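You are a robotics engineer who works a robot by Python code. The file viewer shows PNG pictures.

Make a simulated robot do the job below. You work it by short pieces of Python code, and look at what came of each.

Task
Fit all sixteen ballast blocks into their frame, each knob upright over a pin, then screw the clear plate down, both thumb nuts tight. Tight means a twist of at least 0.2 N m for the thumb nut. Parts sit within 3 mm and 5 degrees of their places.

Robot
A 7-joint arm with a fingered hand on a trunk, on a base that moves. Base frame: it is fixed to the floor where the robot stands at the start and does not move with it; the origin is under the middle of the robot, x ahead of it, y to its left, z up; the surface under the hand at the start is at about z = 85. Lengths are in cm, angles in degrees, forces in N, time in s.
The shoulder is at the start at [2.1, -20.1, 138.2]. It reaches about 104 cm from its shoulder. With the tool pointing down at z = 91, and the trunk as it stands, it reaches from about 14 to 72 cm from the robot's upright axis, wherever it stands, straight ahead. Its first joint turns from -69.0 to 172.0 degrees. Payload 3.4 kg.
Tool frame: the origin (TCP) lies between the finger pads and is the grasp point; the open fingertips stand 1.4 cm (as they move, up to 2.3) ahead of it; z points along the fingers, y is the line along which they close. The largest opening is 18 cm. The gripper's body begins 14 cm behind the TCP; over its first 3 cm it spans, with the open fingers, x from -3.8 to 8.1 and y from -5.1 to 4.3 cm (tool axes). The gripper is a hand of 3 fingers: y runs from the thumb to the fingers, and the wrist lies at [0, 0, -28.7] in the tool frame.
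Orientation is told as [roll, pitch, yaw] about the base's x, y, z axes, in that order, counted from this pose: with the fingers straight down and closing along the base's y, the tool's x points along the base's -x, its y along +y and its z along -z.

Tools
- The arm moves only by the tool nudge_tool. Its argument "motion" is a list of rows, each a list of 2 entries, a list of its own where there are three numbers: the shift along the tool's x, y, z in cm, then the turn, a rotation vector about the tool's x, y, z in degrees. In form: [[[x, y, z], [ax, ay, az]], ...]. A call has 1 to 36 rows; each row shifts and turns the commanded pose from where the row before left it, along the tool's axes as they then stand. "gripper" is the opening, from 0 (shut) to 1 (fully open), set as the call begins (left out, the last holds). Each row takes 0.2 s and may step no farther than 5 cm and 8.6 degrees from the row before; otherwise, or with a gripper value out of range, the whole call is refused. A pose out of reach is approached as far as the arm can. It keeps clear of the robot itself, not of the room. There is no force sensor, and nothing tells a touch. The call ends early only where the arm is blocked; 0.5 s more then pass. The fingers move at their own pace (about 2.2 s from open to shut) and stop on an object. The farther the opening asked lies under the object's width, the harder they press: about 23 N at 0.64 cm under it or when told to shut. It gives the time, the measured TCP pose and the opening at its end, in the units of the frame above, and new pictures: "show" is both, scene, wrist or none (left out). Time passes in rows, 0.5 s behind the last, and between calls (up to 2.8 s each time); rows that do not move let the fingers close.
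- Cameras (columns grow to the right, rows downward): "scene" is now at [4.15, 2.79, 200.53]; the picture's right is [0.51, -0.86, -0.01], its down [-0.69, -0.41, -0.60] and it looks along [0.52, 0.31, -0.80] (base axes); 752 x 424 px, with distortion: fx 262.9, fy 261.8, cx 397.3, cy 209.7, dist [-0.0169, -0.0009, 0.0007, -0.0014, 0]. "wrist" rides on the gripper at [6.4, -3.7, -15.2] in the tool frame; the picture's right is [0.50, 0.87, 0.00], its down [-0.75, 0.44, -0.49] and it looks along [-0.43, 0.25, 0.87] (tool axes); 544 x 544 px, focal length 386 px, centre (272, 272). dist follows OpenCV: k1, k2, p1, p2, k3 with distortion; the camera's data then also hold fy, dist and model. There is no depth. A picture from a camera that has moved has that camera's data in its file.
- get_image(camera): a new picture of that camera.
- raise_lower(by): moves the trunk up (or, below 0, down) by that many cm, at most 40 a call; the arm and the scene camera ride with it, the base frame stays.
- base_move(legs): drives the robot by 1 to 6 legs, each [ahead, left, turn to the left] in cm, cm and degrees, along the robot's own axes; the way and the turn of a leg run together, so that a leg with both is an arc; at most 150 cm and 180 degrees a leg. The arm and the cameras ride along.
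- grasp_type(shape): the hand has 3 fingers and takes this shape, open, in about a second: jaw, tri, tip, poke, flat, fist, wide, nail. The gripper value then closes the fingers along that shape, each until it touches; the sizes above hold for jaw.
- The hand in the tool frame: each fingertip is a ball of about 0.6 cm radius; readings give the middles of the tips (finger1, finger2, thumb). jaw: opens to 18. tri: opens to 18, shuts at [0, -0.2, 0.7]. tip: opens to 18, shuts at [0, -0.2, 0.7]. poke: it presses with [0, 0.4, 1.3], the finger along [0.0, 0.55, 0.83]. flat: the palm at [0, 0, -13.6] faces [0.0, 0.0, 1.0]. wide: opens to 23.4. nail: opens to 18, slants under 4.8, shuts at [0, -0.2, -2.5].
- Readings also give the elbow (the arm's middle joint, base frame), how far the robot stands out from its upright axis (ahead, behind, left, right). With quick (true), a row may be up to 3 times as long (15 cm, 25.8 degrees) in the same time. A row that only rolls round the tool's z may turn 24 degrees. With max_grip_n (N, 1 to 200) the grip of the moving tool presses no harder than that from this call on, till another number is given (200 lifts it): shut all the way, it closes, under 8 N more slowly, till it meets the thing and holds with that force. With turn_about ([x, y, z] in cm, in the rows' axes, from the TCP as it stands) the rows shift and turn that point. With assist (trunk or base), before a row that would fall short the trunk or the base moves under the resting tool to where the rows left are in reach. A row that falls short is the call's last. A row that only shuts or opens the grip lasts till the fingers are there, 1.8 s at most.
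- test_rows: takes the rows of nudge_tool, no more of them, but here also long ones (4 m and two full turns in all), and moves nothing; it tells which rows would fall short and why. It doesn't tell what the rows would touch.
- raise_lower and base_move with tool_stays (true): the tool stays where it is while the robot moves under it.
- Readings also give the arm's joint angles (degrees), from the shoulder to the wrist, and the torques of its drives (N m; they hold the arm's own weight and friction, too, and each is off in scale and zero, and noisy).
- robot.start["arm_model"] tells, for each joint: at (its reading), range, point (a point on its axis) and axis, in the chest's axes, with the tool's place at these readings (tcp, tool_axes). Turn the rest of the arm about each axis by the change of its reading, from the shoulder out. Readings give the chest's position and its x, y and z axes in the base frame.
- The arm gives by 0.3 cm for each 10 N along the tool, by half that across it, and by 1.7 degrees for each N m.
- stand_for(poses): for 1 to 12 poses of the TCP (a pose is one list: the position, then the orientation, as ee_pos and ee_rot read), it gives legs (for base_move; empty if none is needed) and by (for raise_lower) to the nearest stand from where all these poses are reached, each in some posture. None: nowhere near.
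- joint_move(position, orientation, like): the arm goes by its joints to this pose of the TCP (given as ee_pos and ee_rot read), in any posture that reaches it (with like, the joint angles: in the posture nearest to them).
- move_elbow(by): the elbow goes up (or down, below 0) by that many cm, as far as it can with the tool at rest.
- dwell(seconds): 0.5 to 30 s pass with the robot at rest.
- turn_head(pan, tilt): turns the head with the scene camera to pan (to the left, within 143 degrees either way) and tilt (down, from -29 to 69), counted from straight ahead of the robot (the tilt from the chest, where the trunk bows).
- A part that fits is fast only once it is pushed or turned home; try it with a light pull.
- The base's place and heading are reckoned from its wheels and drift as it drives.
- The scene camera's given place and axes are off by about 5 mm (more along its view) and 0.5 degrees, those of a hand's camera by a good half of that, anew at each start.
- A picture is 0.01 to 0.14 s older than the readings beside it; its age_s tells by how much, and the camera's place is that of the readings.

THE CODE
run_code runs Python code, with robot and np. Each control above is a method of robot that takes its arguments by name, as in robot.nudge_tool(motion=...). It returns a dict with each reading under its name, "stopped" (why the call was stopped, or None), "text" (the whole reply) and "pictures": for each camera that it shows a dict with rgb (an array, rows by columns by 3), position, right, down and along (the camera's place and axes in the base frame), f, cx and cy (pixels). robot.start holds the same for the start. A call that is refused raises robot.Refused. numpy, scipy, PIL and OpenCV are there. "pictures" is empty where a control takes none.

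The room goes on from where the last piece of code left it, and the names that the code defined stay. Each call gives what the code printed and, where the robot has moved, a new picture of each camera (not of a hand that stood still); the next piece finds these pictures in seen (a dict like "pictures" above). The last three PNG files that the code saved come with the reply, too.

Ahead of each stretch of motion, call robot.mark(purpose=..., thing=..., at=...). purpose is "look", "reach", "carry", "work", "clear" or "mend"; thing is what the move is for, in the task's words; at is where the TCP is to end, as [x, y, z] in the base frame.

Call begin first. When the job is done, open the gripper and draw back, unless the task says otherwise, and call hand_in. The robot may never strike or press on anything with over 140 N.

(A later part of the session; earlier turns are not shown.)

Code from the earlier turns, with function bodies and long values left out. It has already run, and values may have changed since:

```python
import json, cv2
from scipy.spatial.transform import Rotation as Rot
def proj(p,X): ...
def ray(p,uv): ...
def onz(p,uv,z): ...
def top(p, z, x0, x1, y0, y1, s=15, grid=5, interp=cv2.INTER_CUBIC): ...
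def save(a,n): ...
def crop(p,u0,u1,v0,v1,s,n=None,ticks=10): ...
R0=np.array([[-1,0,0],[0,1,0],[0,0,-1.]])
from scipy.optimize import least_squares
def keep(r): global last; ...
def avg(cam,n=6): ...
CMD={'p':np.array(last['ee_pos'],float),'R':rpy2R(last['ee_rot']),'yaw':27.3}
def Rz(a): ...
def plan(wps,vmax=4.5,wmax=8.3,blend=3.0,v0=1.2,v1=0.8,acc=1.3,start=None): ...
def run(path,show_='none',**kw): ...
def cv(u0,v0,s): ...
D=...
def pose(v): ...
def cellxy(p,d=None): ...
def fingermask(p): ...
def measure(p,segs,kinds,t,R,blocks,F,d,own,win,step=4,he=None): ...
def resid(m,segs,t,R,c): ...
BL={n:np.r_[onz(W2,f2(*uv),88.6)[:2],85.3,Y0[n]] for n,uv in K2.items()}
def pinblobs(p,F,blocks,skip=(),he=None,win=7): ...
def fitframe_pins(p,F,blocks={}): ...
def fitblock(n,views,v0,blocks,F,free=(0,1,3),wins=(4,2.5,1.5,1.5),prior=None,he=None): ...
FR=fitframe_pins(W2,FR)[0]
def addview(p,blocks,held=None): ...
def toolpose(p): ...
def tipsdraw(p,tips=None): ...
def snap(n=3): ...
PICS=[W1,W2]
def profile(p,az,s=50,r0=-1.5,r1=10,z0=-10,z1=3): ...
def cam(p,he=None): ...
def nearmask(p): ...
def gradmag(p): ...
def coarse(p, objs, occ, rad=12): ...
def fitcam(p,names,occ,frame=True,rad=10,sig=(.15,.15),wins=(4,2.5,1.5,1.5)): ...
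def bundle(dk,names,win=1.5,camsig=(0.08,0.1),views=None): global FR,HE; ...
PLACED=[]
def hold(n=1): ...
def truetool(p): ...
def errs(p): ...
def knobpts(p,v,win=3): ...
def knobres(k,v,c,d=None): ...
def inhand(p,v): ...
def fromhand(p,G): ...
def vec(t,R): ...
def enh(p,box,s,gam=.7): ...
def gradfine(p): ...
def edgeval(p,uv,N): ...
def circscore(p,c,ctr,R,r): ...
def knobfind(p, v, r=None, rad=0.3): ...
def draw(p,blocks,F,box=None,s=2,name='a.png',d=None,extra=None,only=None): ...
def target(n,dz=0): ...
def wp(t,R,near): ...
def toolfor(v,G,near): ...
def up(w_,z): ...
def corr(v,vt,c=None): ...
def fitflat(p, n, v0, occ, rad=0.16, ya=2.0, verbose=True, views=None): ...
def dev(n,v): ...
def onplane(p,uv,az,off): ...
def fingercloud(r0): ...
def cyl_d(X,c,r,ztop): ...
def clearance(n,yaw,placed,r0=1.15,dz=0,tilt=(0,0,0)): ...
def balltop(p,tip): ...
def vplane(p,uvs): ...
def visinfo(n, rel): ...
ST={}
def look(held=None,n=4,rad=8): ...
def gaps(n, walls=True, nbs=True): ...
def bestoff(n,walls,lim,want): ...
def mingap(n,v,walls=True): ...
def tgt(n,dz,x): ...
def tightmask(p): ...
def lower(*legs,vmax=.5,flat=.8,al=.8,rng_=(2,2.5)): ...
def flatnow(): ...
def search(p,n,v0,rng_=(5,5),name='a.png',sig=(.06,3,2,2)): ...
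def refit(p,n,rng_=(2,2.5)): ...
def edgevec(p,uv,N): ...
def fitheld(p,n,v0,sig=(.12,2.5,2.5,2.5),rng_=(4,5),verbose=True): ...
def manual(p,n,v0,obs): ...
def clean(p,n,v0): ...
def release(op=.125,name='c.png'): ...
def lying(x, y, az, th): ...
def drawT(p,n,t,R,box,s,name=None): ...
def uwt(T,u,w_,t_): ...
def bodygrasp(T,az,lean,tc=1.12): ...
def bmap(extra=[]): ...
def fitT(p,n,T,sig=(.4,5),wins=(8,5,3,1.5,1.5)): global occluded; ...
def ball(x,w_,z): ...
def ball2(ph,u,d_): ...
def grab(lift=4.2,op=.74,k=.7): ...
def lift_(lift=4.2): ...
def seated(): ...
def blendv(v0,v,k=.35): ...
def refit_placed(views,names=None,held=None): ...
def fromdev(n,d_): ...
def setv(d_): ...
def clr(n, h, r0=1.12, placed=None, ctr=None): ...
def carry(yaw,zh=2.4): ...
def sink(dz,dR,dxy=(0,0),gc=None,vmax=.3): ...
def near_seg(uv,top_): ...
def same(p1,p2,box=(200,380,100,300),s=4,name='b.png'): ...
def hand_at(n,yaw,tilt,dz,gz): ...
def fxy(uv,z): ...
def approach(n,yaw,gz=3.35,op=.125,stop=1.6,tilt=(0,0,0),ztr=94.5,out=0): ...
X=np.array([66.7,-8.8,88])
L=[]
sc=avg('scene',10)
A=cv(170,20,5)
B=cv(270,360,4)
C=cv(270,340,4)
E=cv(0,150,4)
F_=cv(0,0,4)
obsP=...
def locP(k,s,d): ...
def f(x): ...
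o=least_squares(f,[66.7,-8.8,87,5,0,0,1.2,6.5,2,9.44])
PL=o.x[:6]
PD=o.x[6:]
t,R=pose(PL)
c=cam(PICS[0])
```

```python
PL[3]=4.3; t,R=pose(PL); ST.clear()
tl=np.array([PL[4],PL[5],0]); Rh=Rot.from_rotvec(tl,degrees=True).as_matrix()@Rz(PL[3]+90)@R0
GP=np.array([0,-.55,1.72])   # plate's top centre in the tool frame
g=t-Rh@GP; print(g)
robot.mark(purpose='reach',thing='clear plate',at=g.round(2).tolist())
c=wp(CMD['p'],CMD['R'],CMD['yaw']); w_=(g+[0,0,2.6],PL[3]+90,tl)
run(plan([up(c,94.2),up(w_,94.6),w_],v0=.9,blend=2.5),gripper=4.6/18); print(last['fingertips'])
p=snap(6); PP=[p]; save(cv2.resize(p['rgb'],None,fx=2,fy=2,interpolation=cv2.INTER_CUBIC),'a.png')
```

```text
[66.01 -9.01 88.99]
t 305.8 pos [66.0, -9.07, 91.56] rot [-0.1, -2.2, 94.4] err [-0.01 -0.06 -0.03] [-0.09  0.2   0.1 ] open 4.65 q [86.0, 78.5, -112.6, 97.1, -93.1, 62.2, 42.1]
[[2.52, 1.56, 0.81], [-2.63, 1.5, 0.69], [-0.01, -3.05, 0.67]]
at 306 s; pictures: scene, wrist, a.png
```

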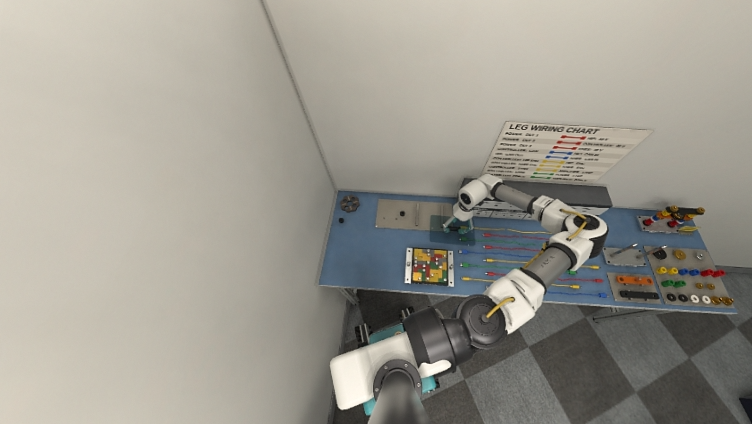

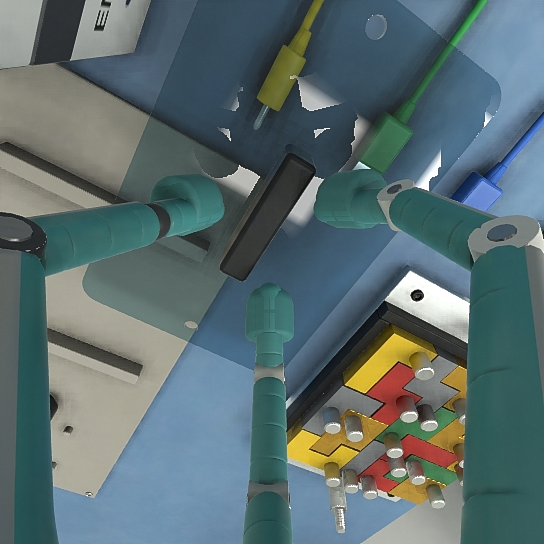

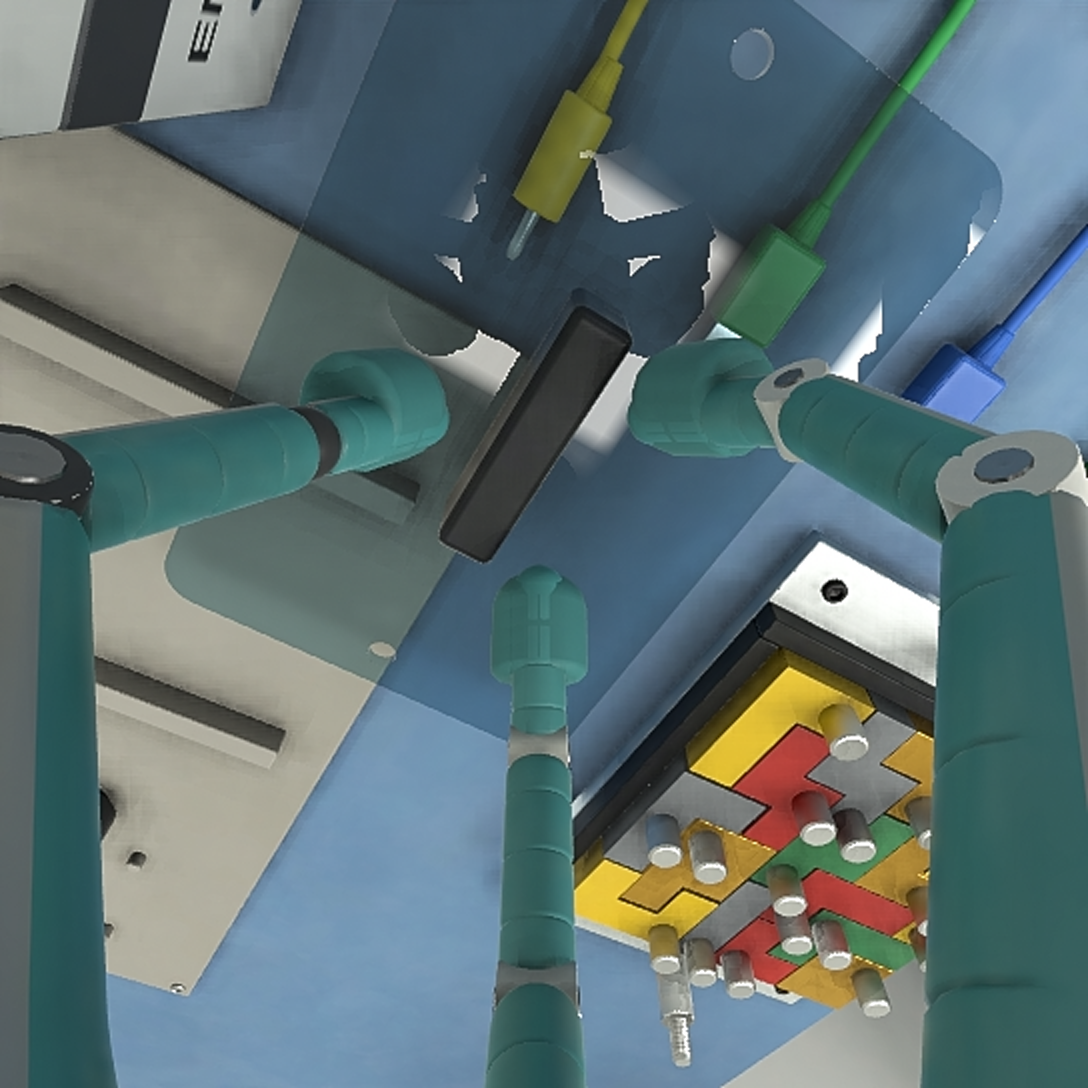

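```python
i0=len(PICS)-1; c2=cv(0,0,2)
ob2=obsP+[(i0,'T',(1,-1),c2(582,305)),(i0,'T',(-1,-1),c2(635,335)),(i0,'T',(1,1),c2(439,541)),(i0,'T',(-1,1),c2(487,564)),(i0,'H',-1,c2(752,54)),(i0,'H',1,c2(382,650))]
def f(x):
    t,R=pose(x[:6]); return np.concatenate([(proj(cam(PICS[i]),t+R@locP(k,s,x[6:]))-u)*(2 if i==i0 else 1) for i,k,s,u in ob2])
o=least_squares(f,np.r_[PL,PD]); print(o.x,o.fun.round(1)); PL=o.x[:6]; PD=o.x[6:]
p['dv']=np.zeros(6); tt,RR=truetool(p); t,R=pose(PL); print(tt,RR.T@(t-tt),Rot.from_matrix(R@(RR@R0.T@Rz(-90)).T).as_rotvec(degrees=True))
g_=lambda im:(255*(im/255.)**.8).astype(np.uint8)
save(np.hstack([g_(crop(p,356,396,7,47,16,None,5)),g_(crop(p,171,211,305,345,16,None,5))]),'a.png')
```

```text
[66.53 -8.87 87.33  3.48  2.39 -0.16  1.38  6.87  2.31  9.37] [-1.3  0.8 -0.4  0.3  0.6  1.1 -0.6  0.5  0.3  0.4 -0.  -0.3 -1.2  0.4 -0.3  0.1  0.4  0.6 -1.3  0.3 -0.1 -0.8 -0.9 -0.1 -0.3  0.2 -0.4  0.2 -1.5 -0.4  0.
  0.5 -0.9  0.2 -0.4 -0.5 -1.3 -0.6 -0.3  0.6 -1.1  0.9 -1.2 -0.2  0.4 -1.  -0.   1.7 -0.2 -1.2 -0.8 -0.4 -0.7 -0.5  0.3  0.5]
[66.16 -8.94 91.56] [ 0.12 -0.38  4.23] [ 0.27 -0.24 -0.94]
at 306 s; pictures: a.png
```

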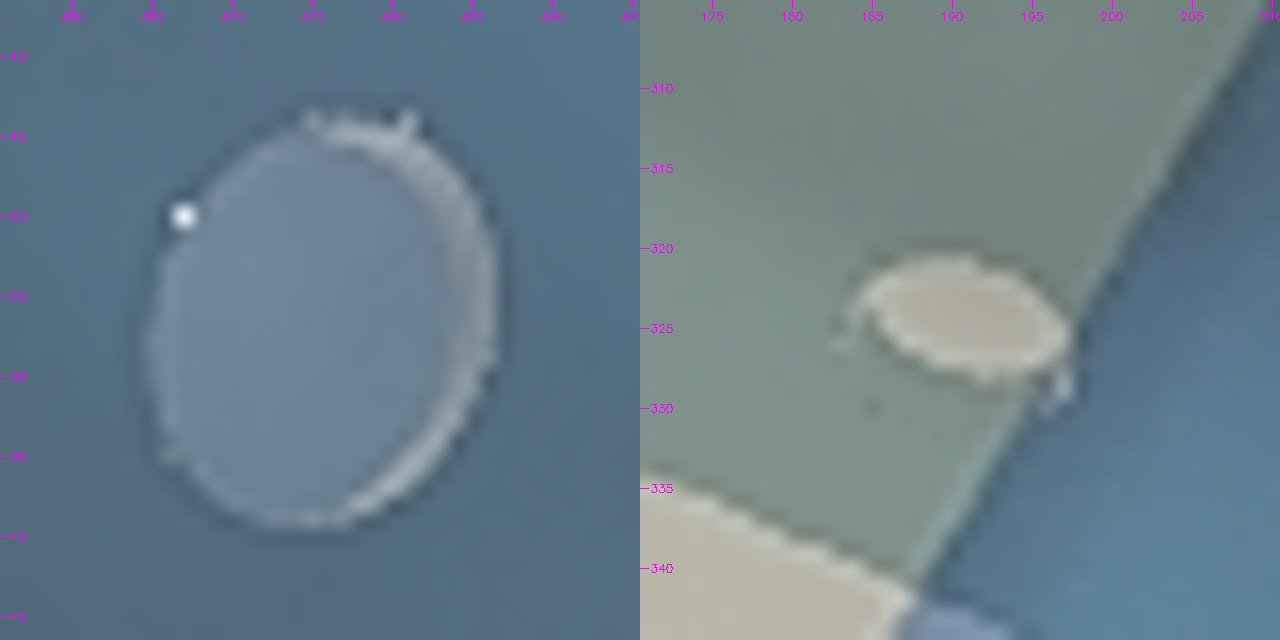

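```python
d_=RR@(RR.T@(t-tt)-GP); c=wp(CMD['p'],CMD['R'],CMD['yaw'])
run(plan([(c[0]+d_*[.8,.8,1],c[1]-.8,c[2])],vmax=1.2,v0=.7,v1=.5))
r=run(hold(),gripper=1.55/18,max_grip_n=200); print(r['fingertips'])
p=snap(6); PP.append(p); save(cv2.resize(p['rgb'],None,fx=2,fy=2,interpolation=cv2.INTER_CUBIC),'a.png')
```

```text
t 307.0 pos [65.85, -9.03, 89.03] rot [0.0, -2.2, 93.5] err [-0.02  0.01 -0.04] [-0.09  0.27  0.01] open 4.65 q [83.2, 77.0, -113.2, 95.4, -93.4, 58.8, 43.0]
t 309.4 pos [65.87, -9.02, 89.05] rot [0.0, -2.2, 93.5] err [-0.    0.02 -0.02] [-0.09  0.27  0.01] open 2.12 q [83.2, 77.0, -113.2, 95.4, -93.4, 58.9, 43.0]
[[0.37, 0.57, 0.47], [-0.52, 0.46, 0.38], [-0.06, -1.67, 0.54]]
at 309 s; pictures: scene, wrist, a.png
```

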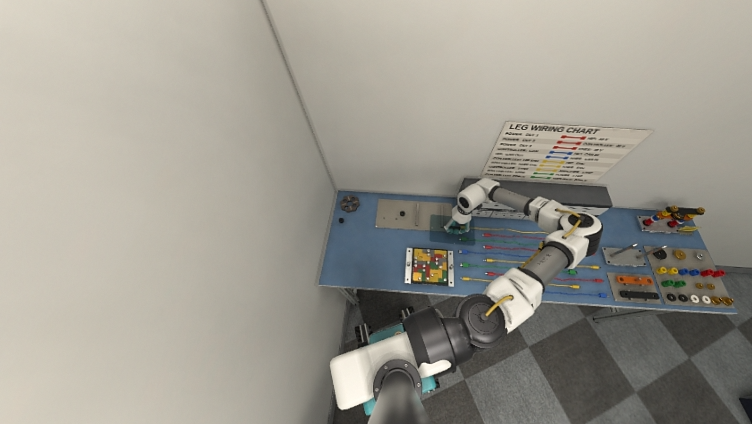

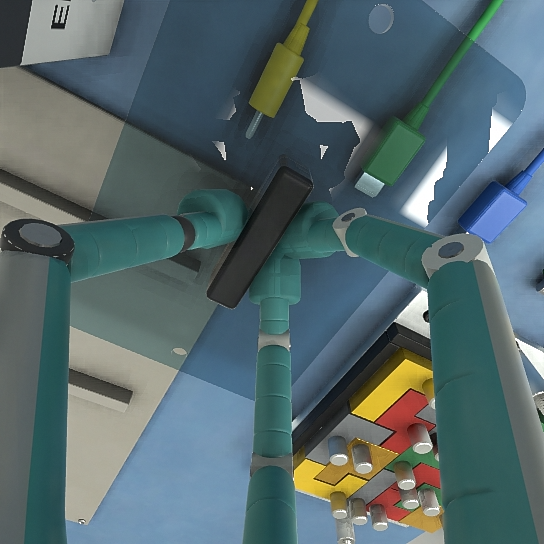

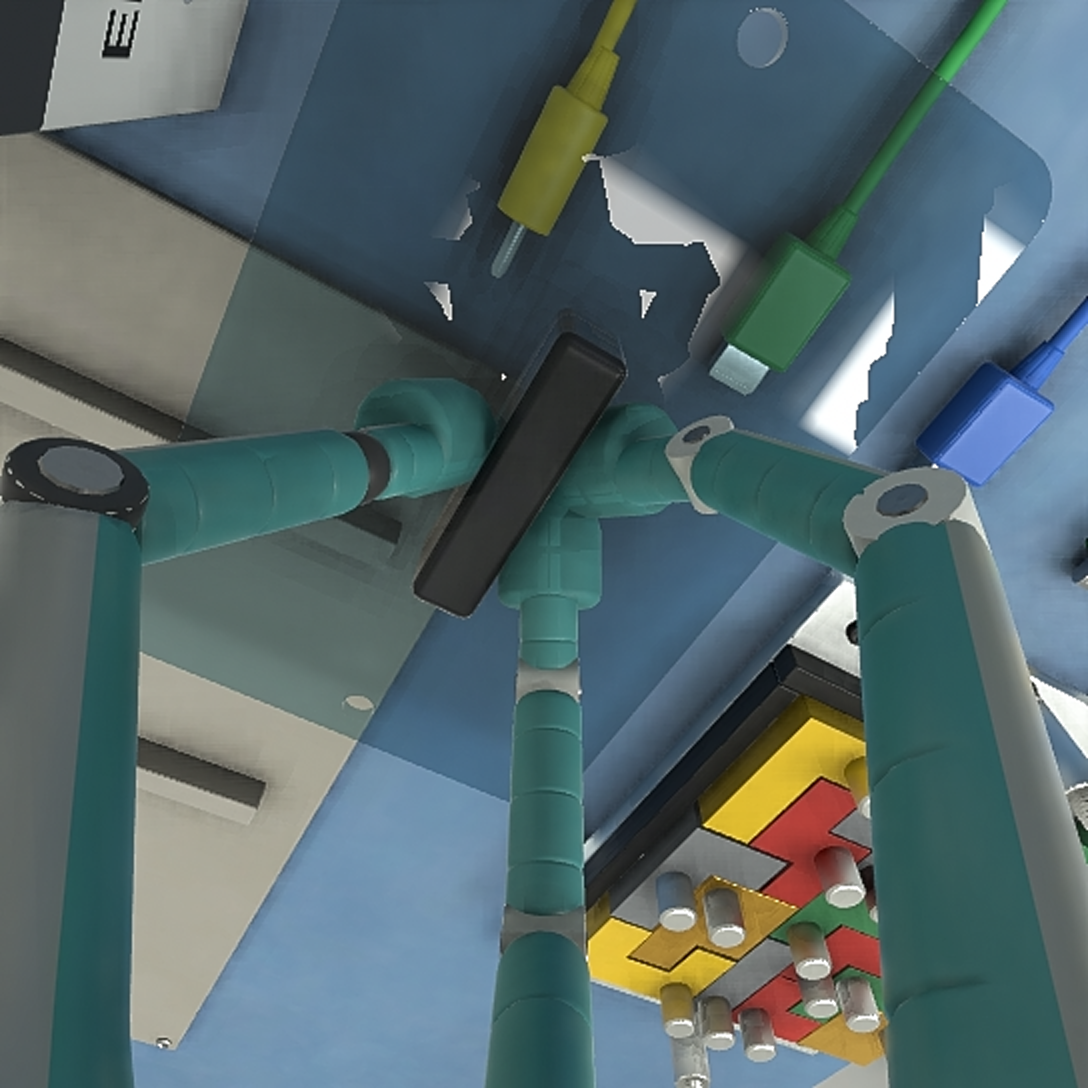

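```python
tF,RF=pose(FR); robot.mark(purpose='carry',thing='clear plate',at=(tF+[-.55,0,3.35+.4+1.72]).round(2).tolist())
c=wp(CMD['p'],CMD['R'],CMD['yaw']); r=run(plan([(c[0]+[0,0,1.2],)+c[1:],(c[0]+[0,0,5.4],c[1]+.8,np.zeros(3))],v0=.35,acc=.4,vmax=1.6,v1=.6,blend=.5)); print(r['fingertips'])
p=snap(6); PP.append(p); save(cv2.resize(p['rgb'],None,fx=2,fy=2,interpolation=cv2.INTER_CUBIC),'a.png')
```

```text
t 311.4 pos [65.78, -9.23, 94.51] rot [0.4, 0.1, 94.1] err [-0.09 -0.19  0.04] [-0.13  0.39 -0.2 ] open 2.21 q [87.6, 79.1, -109.5, 99.6, -94.5, 68.8, 44.9]
[[0.51, 0.42, 0.45], [-0.44, 0.37, 0.42], [0.04, -1.92, 0.59]]
at 311 s; pictures: scene, wrist, a.png
```

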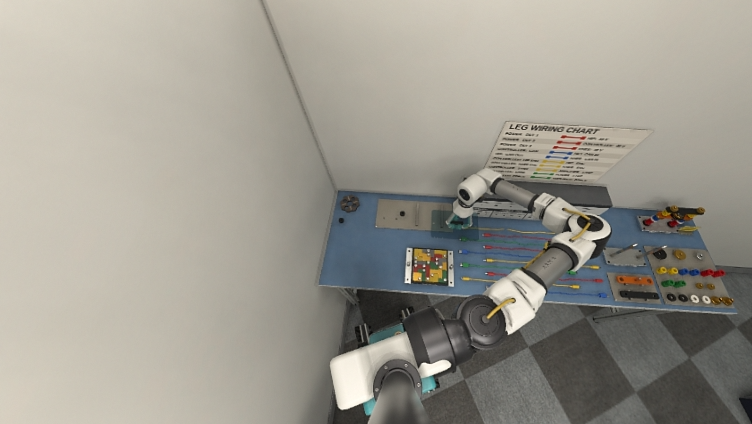

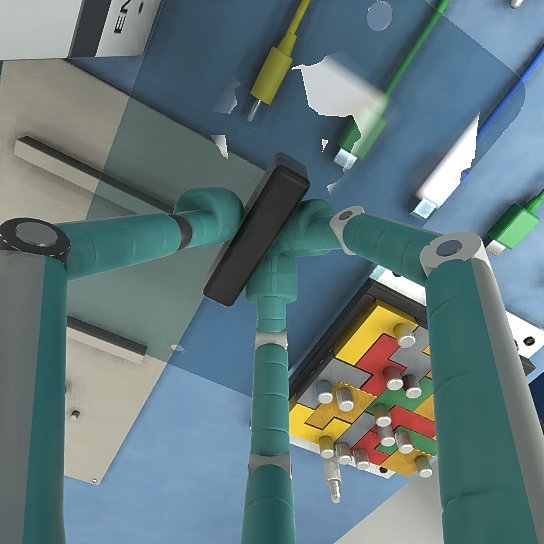

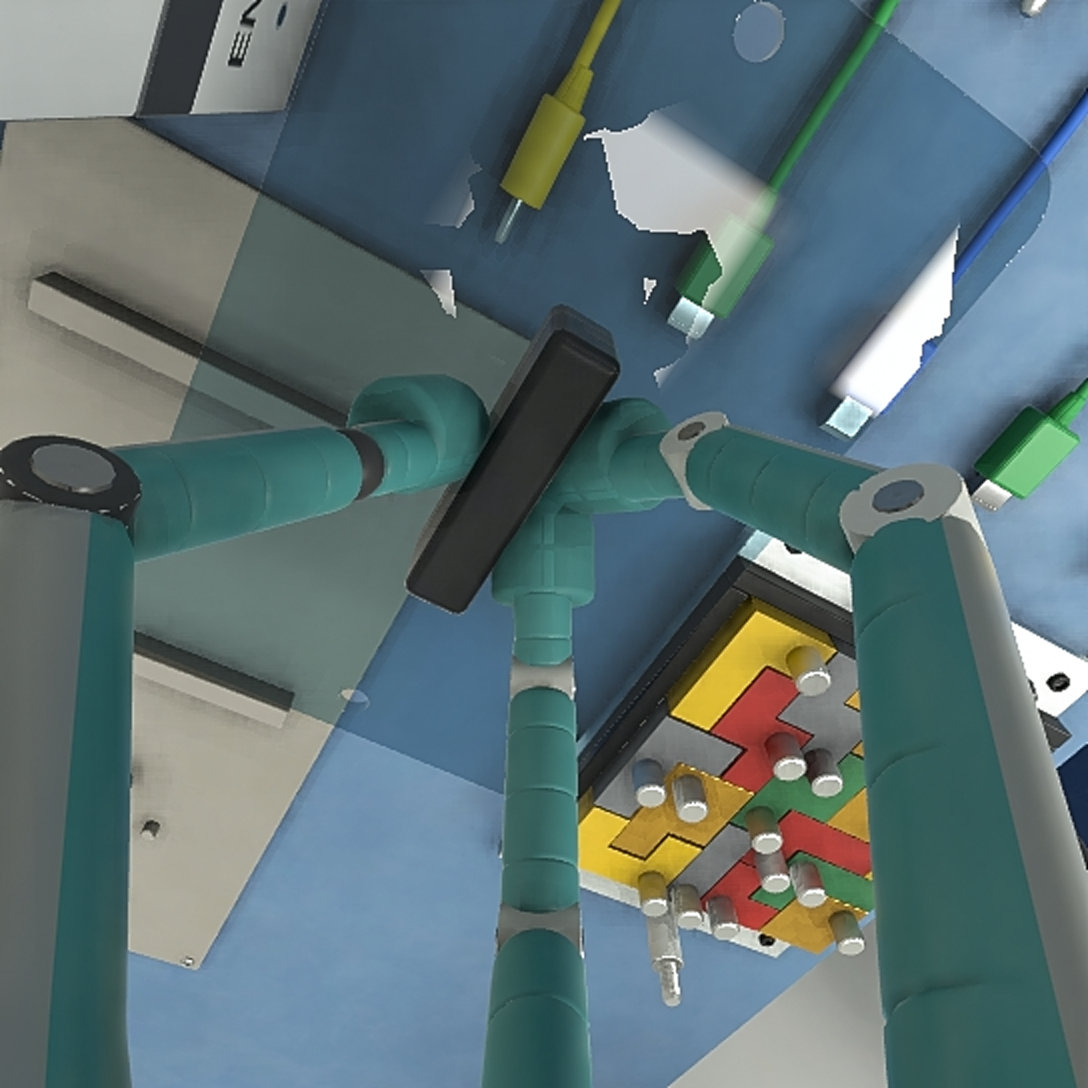

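```python
def platefit(p,pts,edges,v0,dims=None,free=False):
    c=cam(p)
    def f(x):
        t,R=pose(x[:6]); r=[(proj(c,t+R@locP(k,s,PD))-u)*w for k,s,u,w in pts]; W_,L_=(x[6],x[7]) if free else dims
        for ax,sg,u in edges:
            a=np.zeros(3); b=np.zeros(3); a[ax]=b[ax]=sg*(W_,L_)[ax]; a[1-ax]=-5; b[1-ax]=5; a[2]=b[2]=-.2
            A_,B_=proj(c,t+R@a),proj(c,t+R@b); d_=(B_-A_)/np.linalg.norm(B_-A_); r.append([.5*(d_[0]*(u-A_)[1]-d_[1]*(u-A_)[0])])
        return np.concatenate(r)
    o=least_squares(f,np.r_[v0,dims] if free else v0); return o.x,o.fun.round(1)
p['dv']=np.zeros(6); PD[3]=9.44
pts=[('T',(1,-1),c2(562,326),.6),('T',(-1,-1),c2(623,363),.6),('T',(1,1),c2(404,589),.6),('T',(-1,1),c2(461,616),.6),('B',(1,-1),c2(554,302),.4),('B',(-1,-1),c2(612,334),.4),('H',-1,c2(759,31.5),2),('H',1,c2(355,697),2)]
ed=[(0,1,c2(262,190)),(0,1,c2(203,350)),(1,-1,c2(885,35)),(1,-1,c2(1020,140)),(1,1,c2(335,725)),(1,1,c2(500,790)),(0,-1,c2(1030,235)),(0,-1,c2(935,345))]
x,res=platefit(p,pts,ed,PL+[0,0,5.4,0,-2,0],dims=(6.9,10.7),free=True); print(x,res)
GPl=inhand(p,x[:6]); print(GPl[0]); PDIM=x[6:]
vt=np.r_[FR[:2],FR[2]+3.35+.4,FR[3],0,0]; print(toolfor(vt,GPl,94))
```

```text
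[66.61 -8.92 92.68  3.61 -0.97  0.52  7.05 10.61] [-0.3  0.6 -0.3  0.5  0.7 -0.3 -0.2 -0.8  1.3 -0.4  0.5 -0.3 -0.2 -0.  -0.3  0.5 -0.   0.1 -0.5  0.1 -0.9 -0.1 -0.1  0.2]
[ 0.   -0.81  1.81]
(array([46.87, -0.25, 91.53]), np.float64(95.14380095009852), array([ 0.76, -0.03,  0.  ]))
at 311 s; pictures: none, as the robot has not moved
```

```python
def ptgt(dz): return np.r_[FR[:2],FR[2]+3.35+.4+dz,FR[3],0,0]
h=toolfor(ptgt(2.2),GPl,94); h=(h[0]-[.08,0,0],)+h[1:]
r=run(plan([up(h,CMD['p'][2]+.1),h],vmax=3,v0=.5,acc=.6,v1=.3,blend=1.2)); print(r['fingertips'])
p=snap(8); PP.append(p); save(cv2.resize(p['rgb'],None,fx=2,fy=2,interpolation=cv2.INTER_CUBIC),'a.png')
save(np.hstack([g_(crop(p,350,410,0,60,12,None,5)),g_(crop(p,150,210,315,375,12,None,5))]),'b.png')
```

```text
t 314.8 pos [46.67, -0.14, 93.83] rot [0.0, -0.9, 95.0] err [-0.12  0.11  0.1 ] [ 0.14  0.11 -0.14] open 2.21 q [89.0, 73.8, -117.2, 130.5, -109.5, 68.5, 83.0]
[[0.51, 0.42, 0.45], [-0.44, 0.37, 0.42], [0.03, -1.86, 0.68]]
at 315 s; pictures: scene, wrist, a.png, b.png
```

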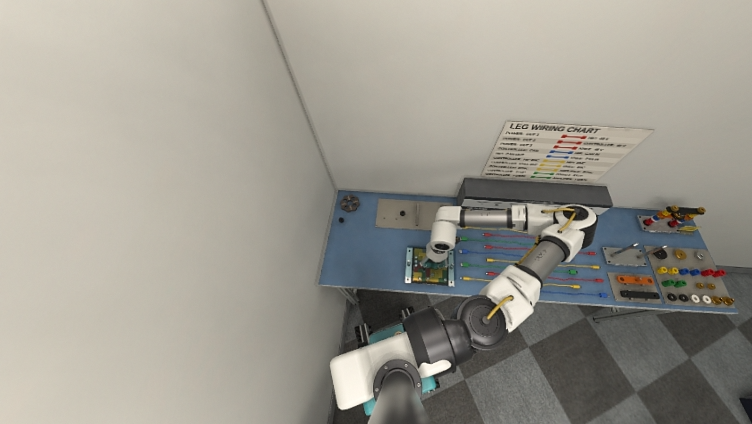

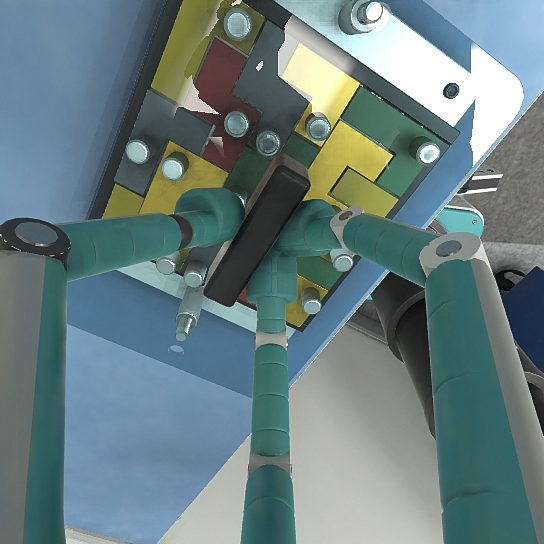

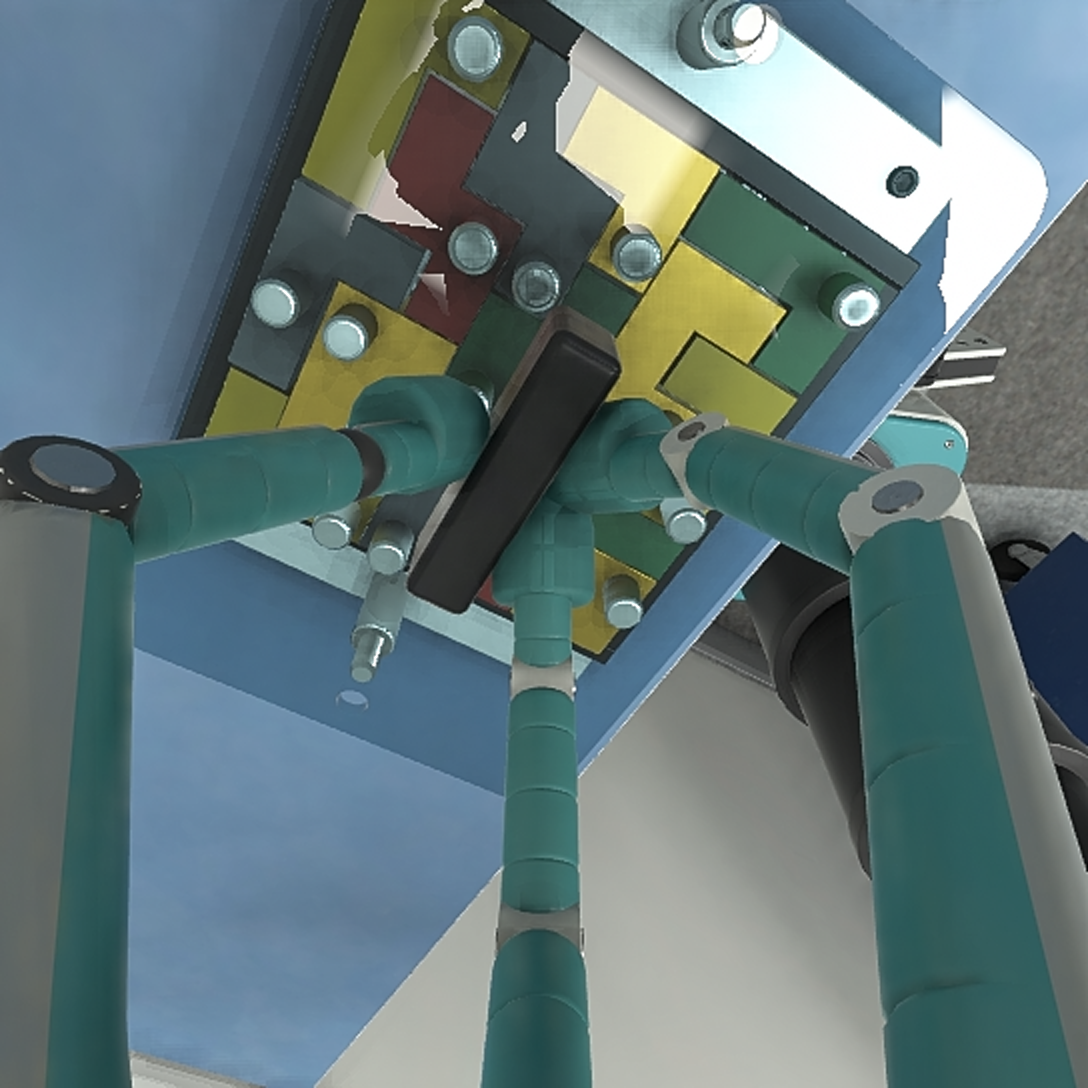

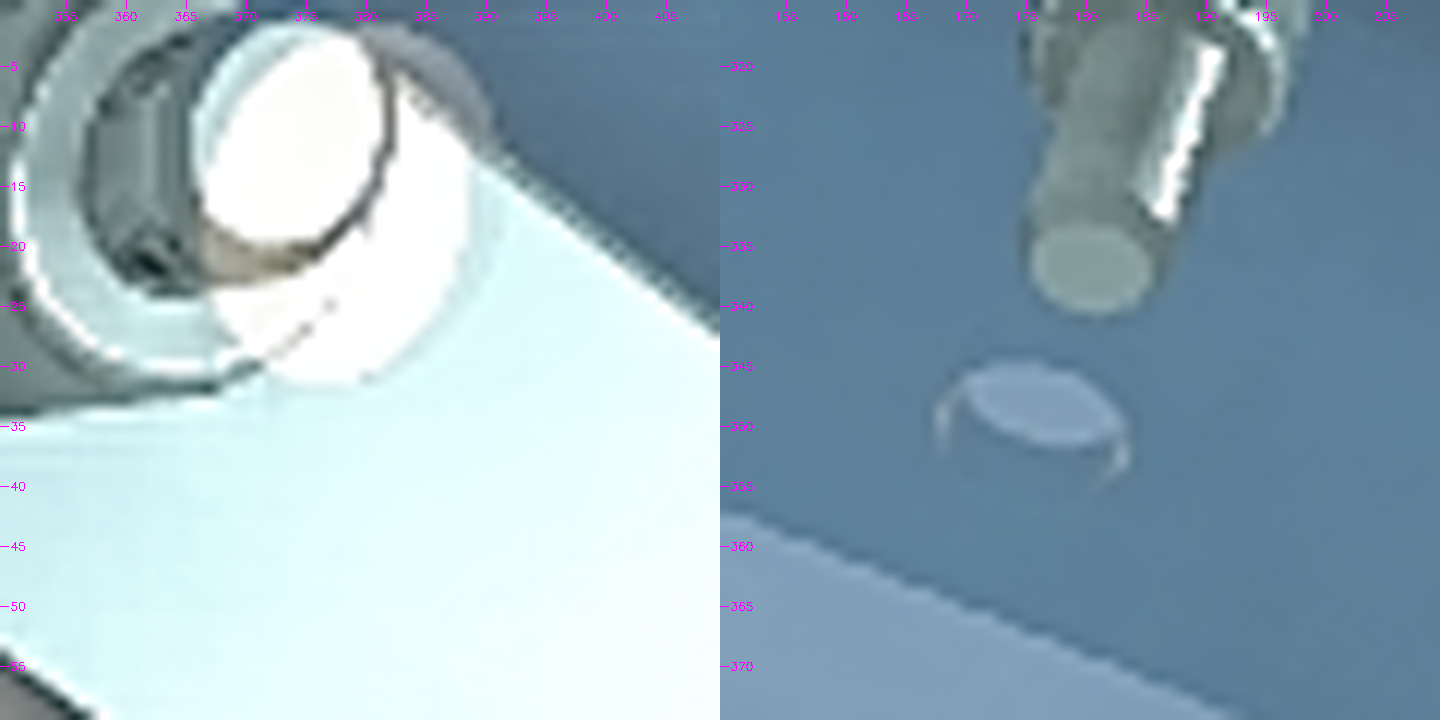

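```python
tF,RF=pose(FR); STUD={s:tF+RF@[0,s*D['px'],D['sh']] for s in (1,-1)}
def holeoff(p,hs,ss,ptsx=None):
    c=cam(p); v=fromhand(p,GPl); t,R=pose(v); out={}
    for s in (-1,1):
        zh=(t+R@[0,s*9.44,-.2])[2]; H=onz(c,np.array(hs[s]),zh); S=onz(c,np.array(ss[s]),STUD[s][2])
        out[s]=RF.T@(S-H); print(s,'stud-hole (frame axes)',out[s].round(3),'stud vs model',(S-STUD[s]).round(2),'hole vs model',(H-t-R@[0,s*9.44,-.2]).round(2))
    return out
print(fitcam(p,PLACED,dict(BL),rad=6)); tt,RR=truetool(p); print(tt-CMD['p'],Rot.from_matrix(RR@CMD['R'].T).as_rotvec(degrees=True)); print(fromhand(p,GPl))
o=holeoff(p,{-1:(377.7,16.4),1:(176.5,348.2)},{-1:(373.7,10.6),1:(180.4,336.8)})
c=cam(p)
for s in (-1,1): print(proj(c,STUD[s]),proj(c,STUD[s]-[0,0,1.6]))
```

```text
(array([ 0.04, -0.04, -0.03, -0.3 , -0.01,  0.13]), 655, np.float64(0.44))
[0.   0.12 0.08] [ 0.28  0.48 -0.38]
[47.59 -0.04 91.99  4.39  0.28  0.48]
-1 stud-hole (frame axes) [ 0.11 -0.19 -0.82] stud vs model [-0.   -0.02  0.  ] hole vs model [ 0.03  0.05 -0.  ]
1 stud-hole (frame axes) [ 0.   -0.09 -0.92] stud vs model [0.02 0.03 0.  ] hole vs model [ 0.04  0.   -0.  ]
[373.35  10.99] [365.12  13.55]
[180.92 336.57] [186.17 320.19]
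at 315 s; pictures: none, as the robot has not moved
```

```python
def pmove(dxy,dyaw,dz,dtilt=(0,0),vmax=.3):
    c0=CMD['p']+CMD['R']@GPl[0]; R=Rot.from_rotvec([dtilt[0],dtilt[1],dyaw],degrees=True).as_matrix()@CMD['R']; c1=c0+RF@np.r_[dxy,0]+[0,0,dz]
    return wp(c1-R@GPl[0],R,CMD['yaw'])
def plook():
    p=snap(8); PP.append(p); print(fitcam(p,PLACED,dict(BL),rad=6),fromhand(p,GPl))
    save(np.hstack([g_(crop(p,350,410,0,60,12,None,5)),g_(crop(p,150,210,315,375,12,None,5))]),'b.png'); return p
run(plan([pmove((.055,-.13),.33,-.52,(-.2,-.4))],vmax=.35,v0=.3,v1=.25)); p=plook()
```

```text
t 315.8 pos [46.77, -0.31, 93.09] rot [-0.2, -0.5, 95.4] err [-0.08  0.07 -0.12] [-0.05  0.28 -0.08] open 2.22 q [88.3, 73.3, -117.4, 130.4, -110.8, 68.3, 83.3]
(array([-0.02, -0.01, -0.16, -0.17,  0.07,  0.14]), 684, np.float64(0.4)) [47.63 -0.21 91.38  4.93 -0.17 -0.03]
at 316 s; pictures: scene, wrist, b.png
```

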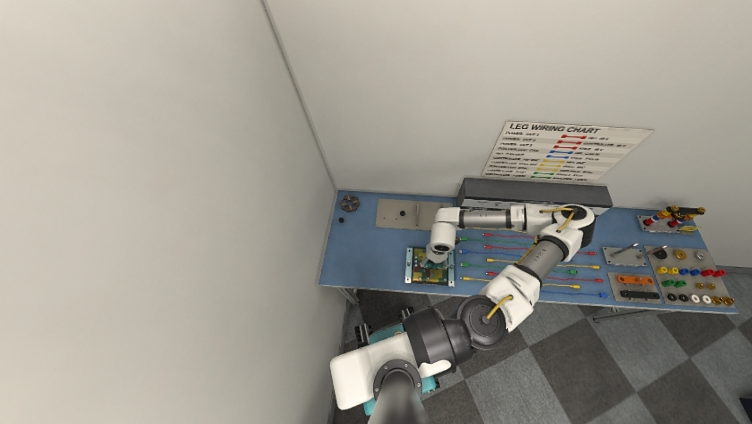

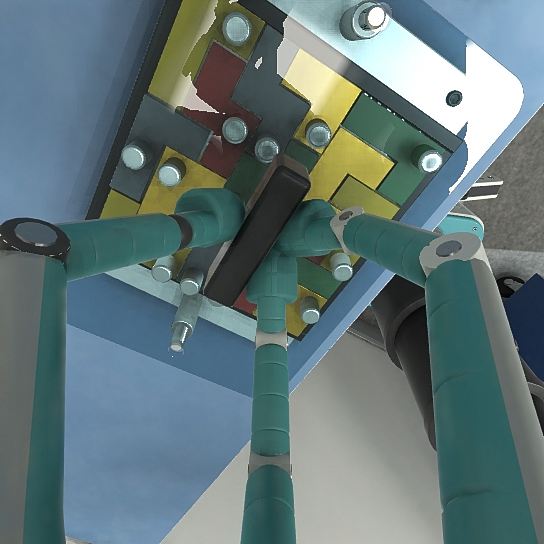

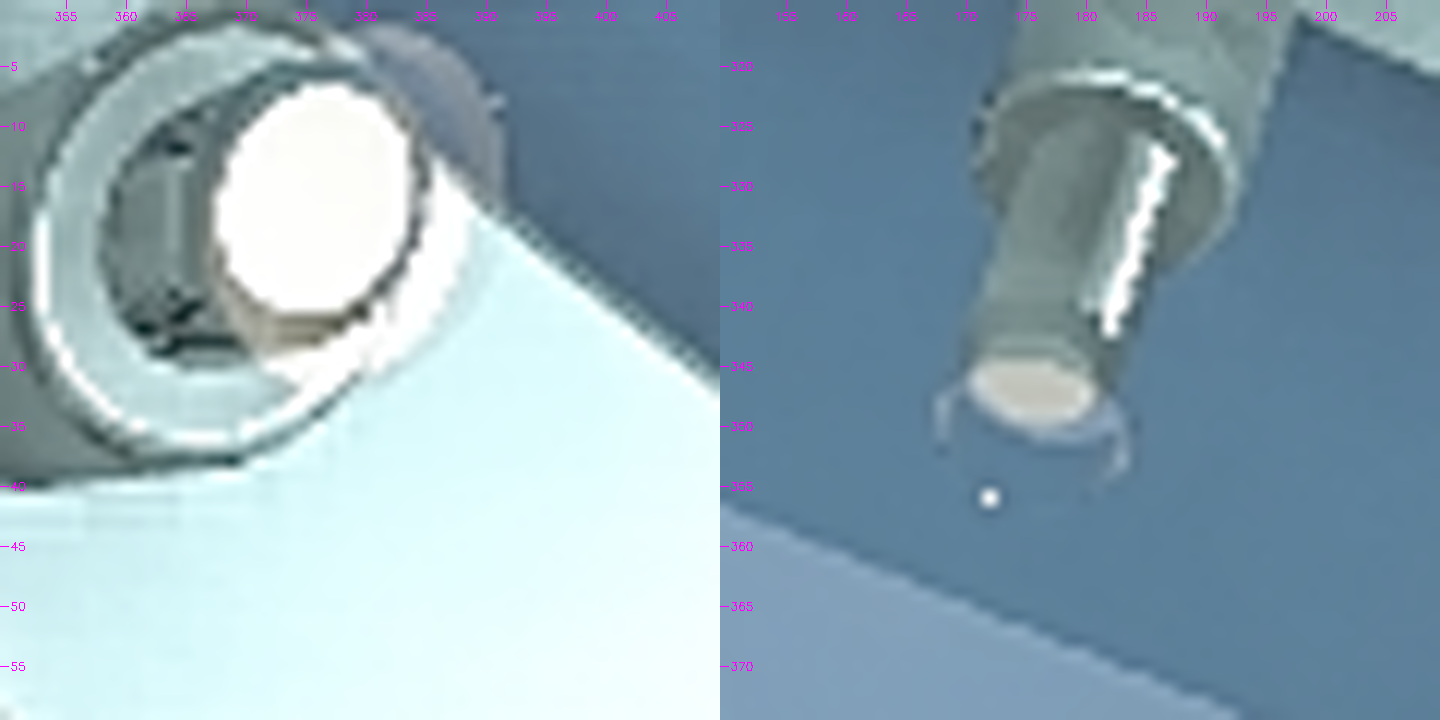

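```python
o=holeoff(p,{-1:(378.1,16.5),1:(176.5,348.2)},{-1:(375.7,15.9),1:(175.5,346.1)})
m=(o[1][:2]+o[-1][:2])/2; dy=np.degrees((o[-1][0]-o[1][0])/18.88); print(m,dy)
assert np.abs(m).max()<.12
zt_=fromhand(p,GPl)[2]-(FR[2]+3.75); print(zt_)
run(plan([pmove(m*.8,dy*.8,-.05),pmove(m*.8,dy*.8,-.85)],vmax=.3,v0=.15,v1=.25,acc=.1,blend=.05)); print(last['fingertips']); p=plook()
```

```text
-1 stud-hole (frame axes) [ 0.04 -0.01 -0.29] stud vs model [ 0.02 -0.01  0.  ] hole vs model [0.01 0.05 0.  ]
1 stud-hole (frame axes) [ 0.08  0.1  -0.23] stud vs model [0.02 0.05 0.  ] hole vs model [0.04 0.   0.  ]
[0.06 0.04] -0.1057576318552325
1.6599200820641187
t 317.0 pos [46.98, -0.24, 92.22] rot [-0.2, -0.5, 95.4] err [ 0.09  0.1  -0.14] [-0.05  0.28  0.01] open 2.22 q [87.2, 72.7, -117.6, 129.5, -111.7, 67.3, 83.4]
[[0.41, 0.39, 0.29], [-0.44, 0.37, 0.42], [0.03, -1.86, 0.68]]
(array([-0.03, -0.08,  0.05,  0.08, -0.01,  0.03]), 687, np.float64(0.44)) [47.77 -0.19 90.55  5.   -0.36 -0.22]
at 317 s; pictures: scene, wrist, b.png
```

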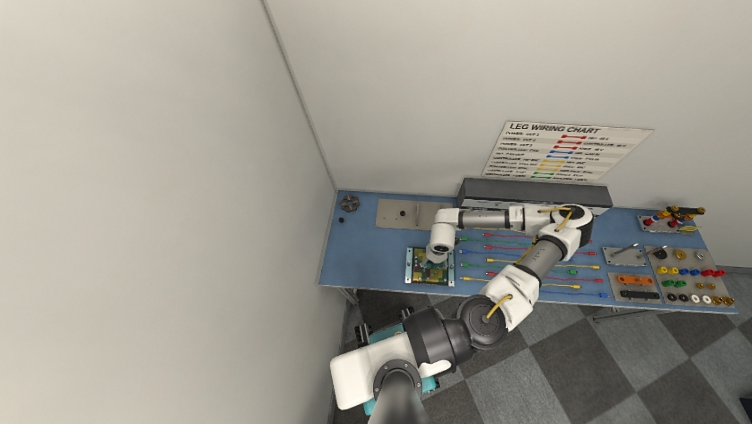

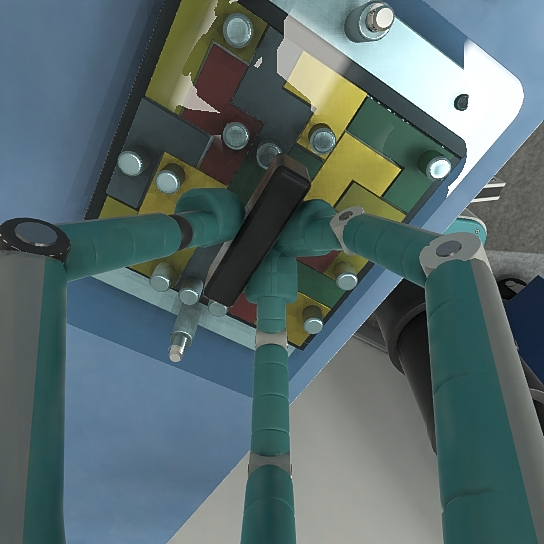

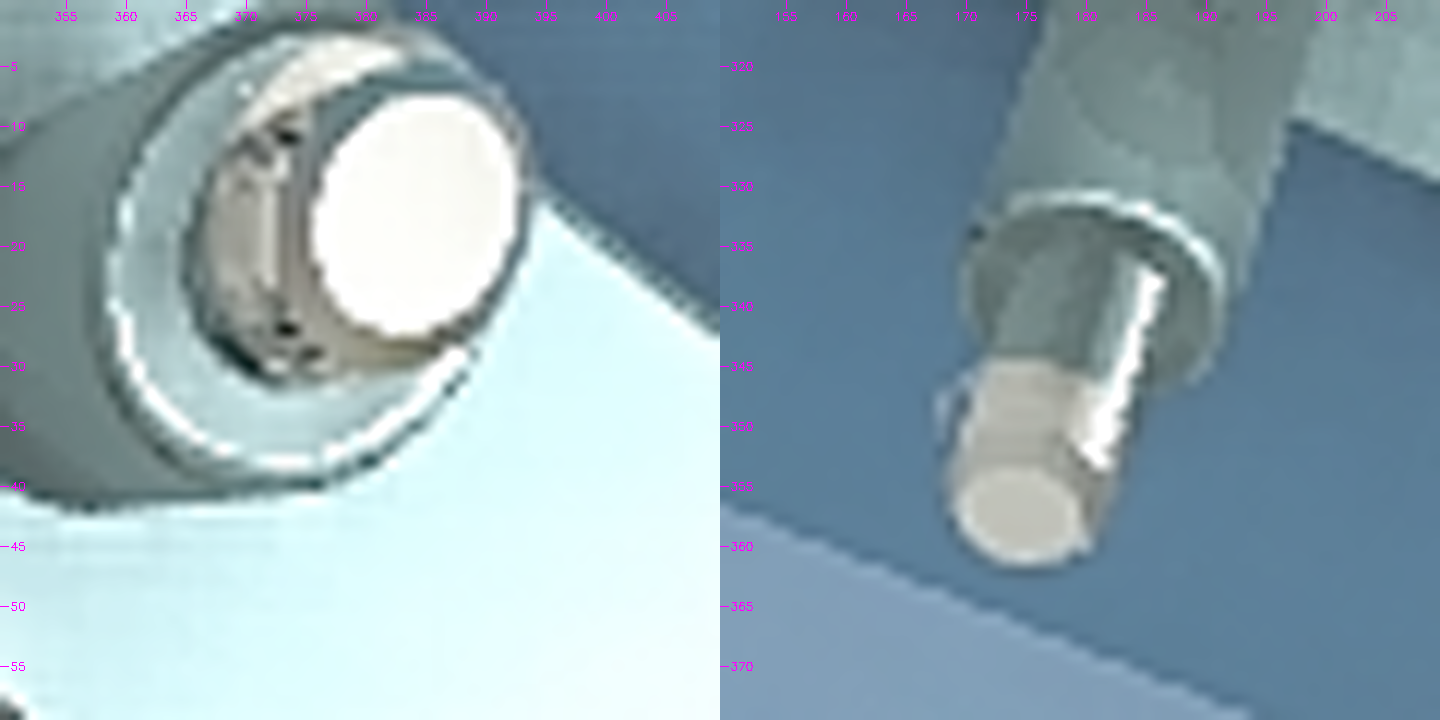

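```python
run(plan([pmove((-.05,.02),-.05,-.86)],vmax=.35,v0=.25,v1=.15,acc=.1)); print(last['fingertips']); p=plook()
```

```text
t 318.0 pos [46.84, -0.28, 91.74] rot [-0.2, -0.5, 95.4] err [-0.    0.04  0.24] [-0.05  0.28  0.06] open 2.22 q [86.3, 72.3, -117.8, 129.0, -112.4, 66.6, 83.7]
[[0.6, 0.35, 0.43], [-0.44, 0.37, 0.42], [0.03, -1.86, 0.68]]
(array([-0.  , -0.19,  0.04, -0.23, -0.03,  0.15]), 706, np.float64(0.46)) [47.65 -0.19 89.88  4.89 -0.14  0.01]
at 318 s; pictures: scene, wrist, b.png
```

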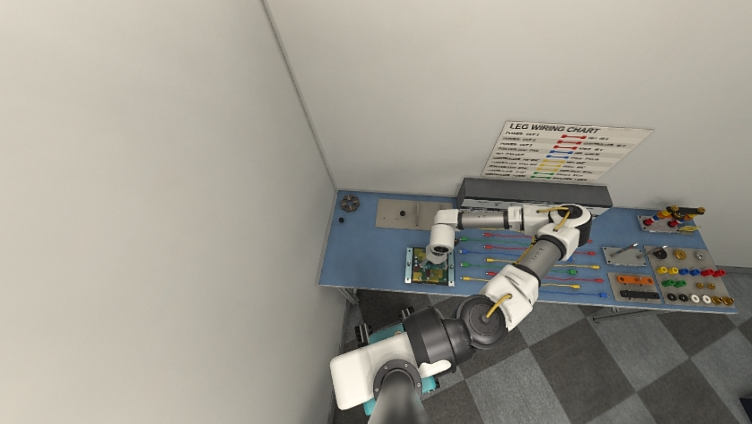

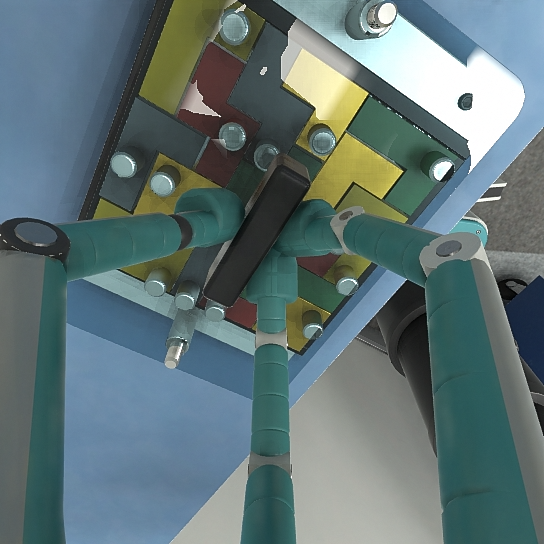

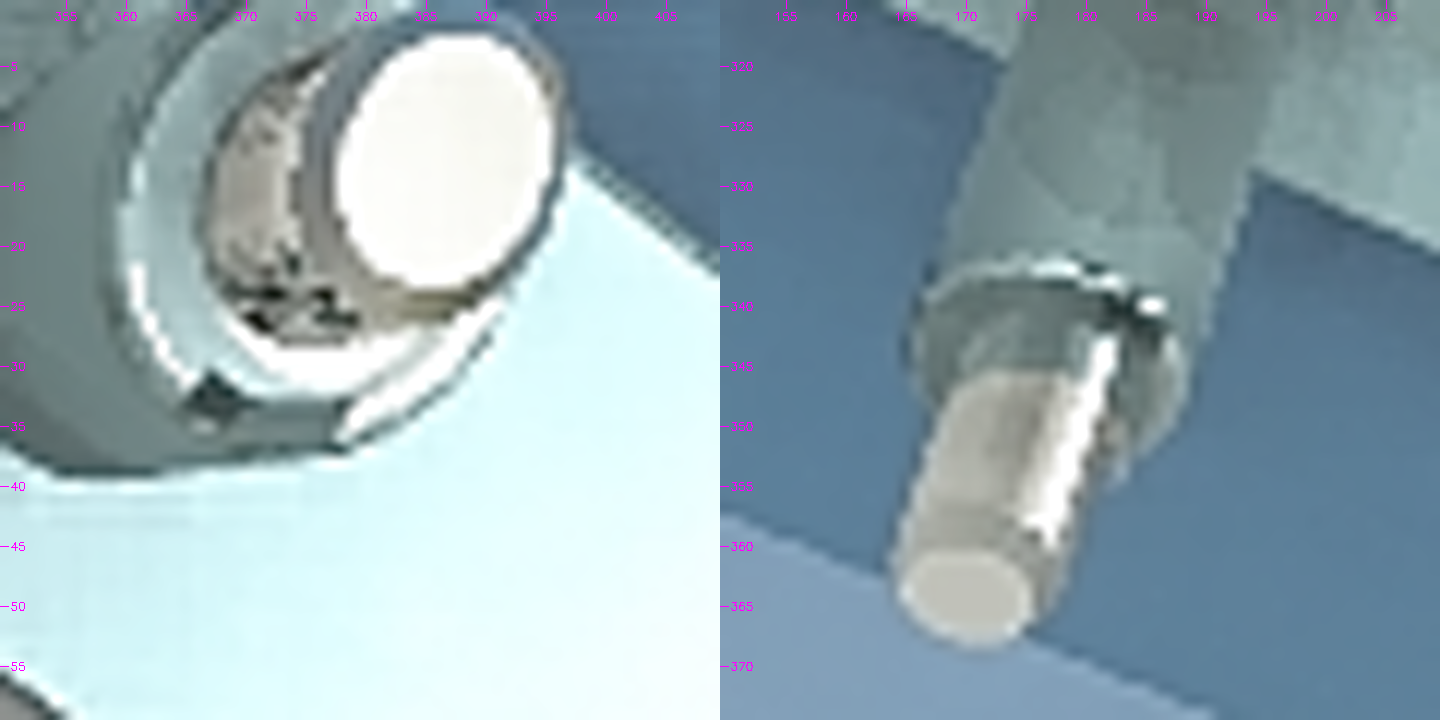

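```python
robot.mark(purpose='clear',thing='clear plate',at=CMD['p'].round(2).tolist())
r=run([(CMD['p']+[0,0,.15],CMD['R'],CMD['yaw'])]+[(CMD['p']+[0,0,.15],CMD['R'],CMD['yaw'])]*3,gripper=4.2/18); print(r['fingertips']); p=plook()
ims=[]
for X in ([71.6,15.8,86.4],[63.7,44.5,85.8]):
    X=np.array(X); L=[]
    for i,q in enumerate(PICS):
        c=cam(q); u=proj(c,X)
        if (u>15).all() and (u<529).all() and (X-c['position'])@c['along']>0 and not fingermask(q)[int(u[1]),int(u[0])]: L.append((i,u.round().tolist(),np.round(c['position']).tolist()))
    print(L)
```

```text
t 319.3 pos [46.87, -0.24, 91.75] rot [-0.4, -0.4, 95.4] err [0.03 0.08 0.1 ] [-0.13  0.07  0.06] open 4.36 q [86.3, 72.2, -117.7, 129.1, -112.5, 66.7, 83.9]
[[2.4, 1.37, 0.7], [-2.24, 1.38, 0.67], [0.02, -2.75, 0.79]]
(array([-0.02, -0.14,  0.04, -0.1 ,  0.02,  0.12]), 717, np.float64(0.42)) [47.68 -0.14 89.89  4.95 -0.27 -0.13]
[(0, [344.0, 292.0], [64.0, -16.0, 134.0]), (1, [37.0, 358.0], [48.0, -10.0, 115.0]), (9, [481.0, 50.0], [63.0, 16.0, 105.0]), (10, [458.0, 51.0], [63.0, 16.0, 108.0]), (22, [385.0, 430.0], [49.0, 28.0, 105.0]), (23, [378.0, 400.0], [49.0, 28.0, 108.0]), (71, [177.0, 480.0], [50.0, -14.0, 107.0]), (72, [162.0, 481.0], [50.0, -14.0, 105.0]), (73, [160.0, 494.0], [50.0, -14.0, 104.0]), (74, [159.0, 493.0], [50.0, -14.0, 104.0]), (102, [188.0, 436.0], [57.0, 37.0, 105.0]), (103, [188.0, 452.0], [57.0, 37.0, 104.0]), (104, [195.0, 405.0], [57.0, 37.0, 108.0]), (141, [25.0, 433.0], [70.0, -16.0, 104.0])]
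[(0, [461.0, 387.0], [64.0, -16.0, 134.0]), (1, [161.0, 514.0], [48.0, -10.0, 115.0]), (46, [202.0, 492.0], [45.0, 16.0, 105.0]), (47, [201.0, 514.0], [45.0, 16.0, 104.0]), (48, [209.0, 464.0], [45.0, 16.0, 108.0]), (86, [172.0, 104.0], [63.0, 39.0, 105.0]), (87, [160.0, 110.0], [63.0, 39.0, 104.0]), (88, [186.0, 100.0], [64.0, 40.0, 108.0]), (89, [186.0, 100.0], [64.0, 40.0, 108.0]), (102, [504.0, 53.0], [57.0, 37.0, 105.0]), (104, [477.0, 53.0], [57.0, 37.0, 108.0])]
at 319 s; pictures: scene, wrist, b.png
```

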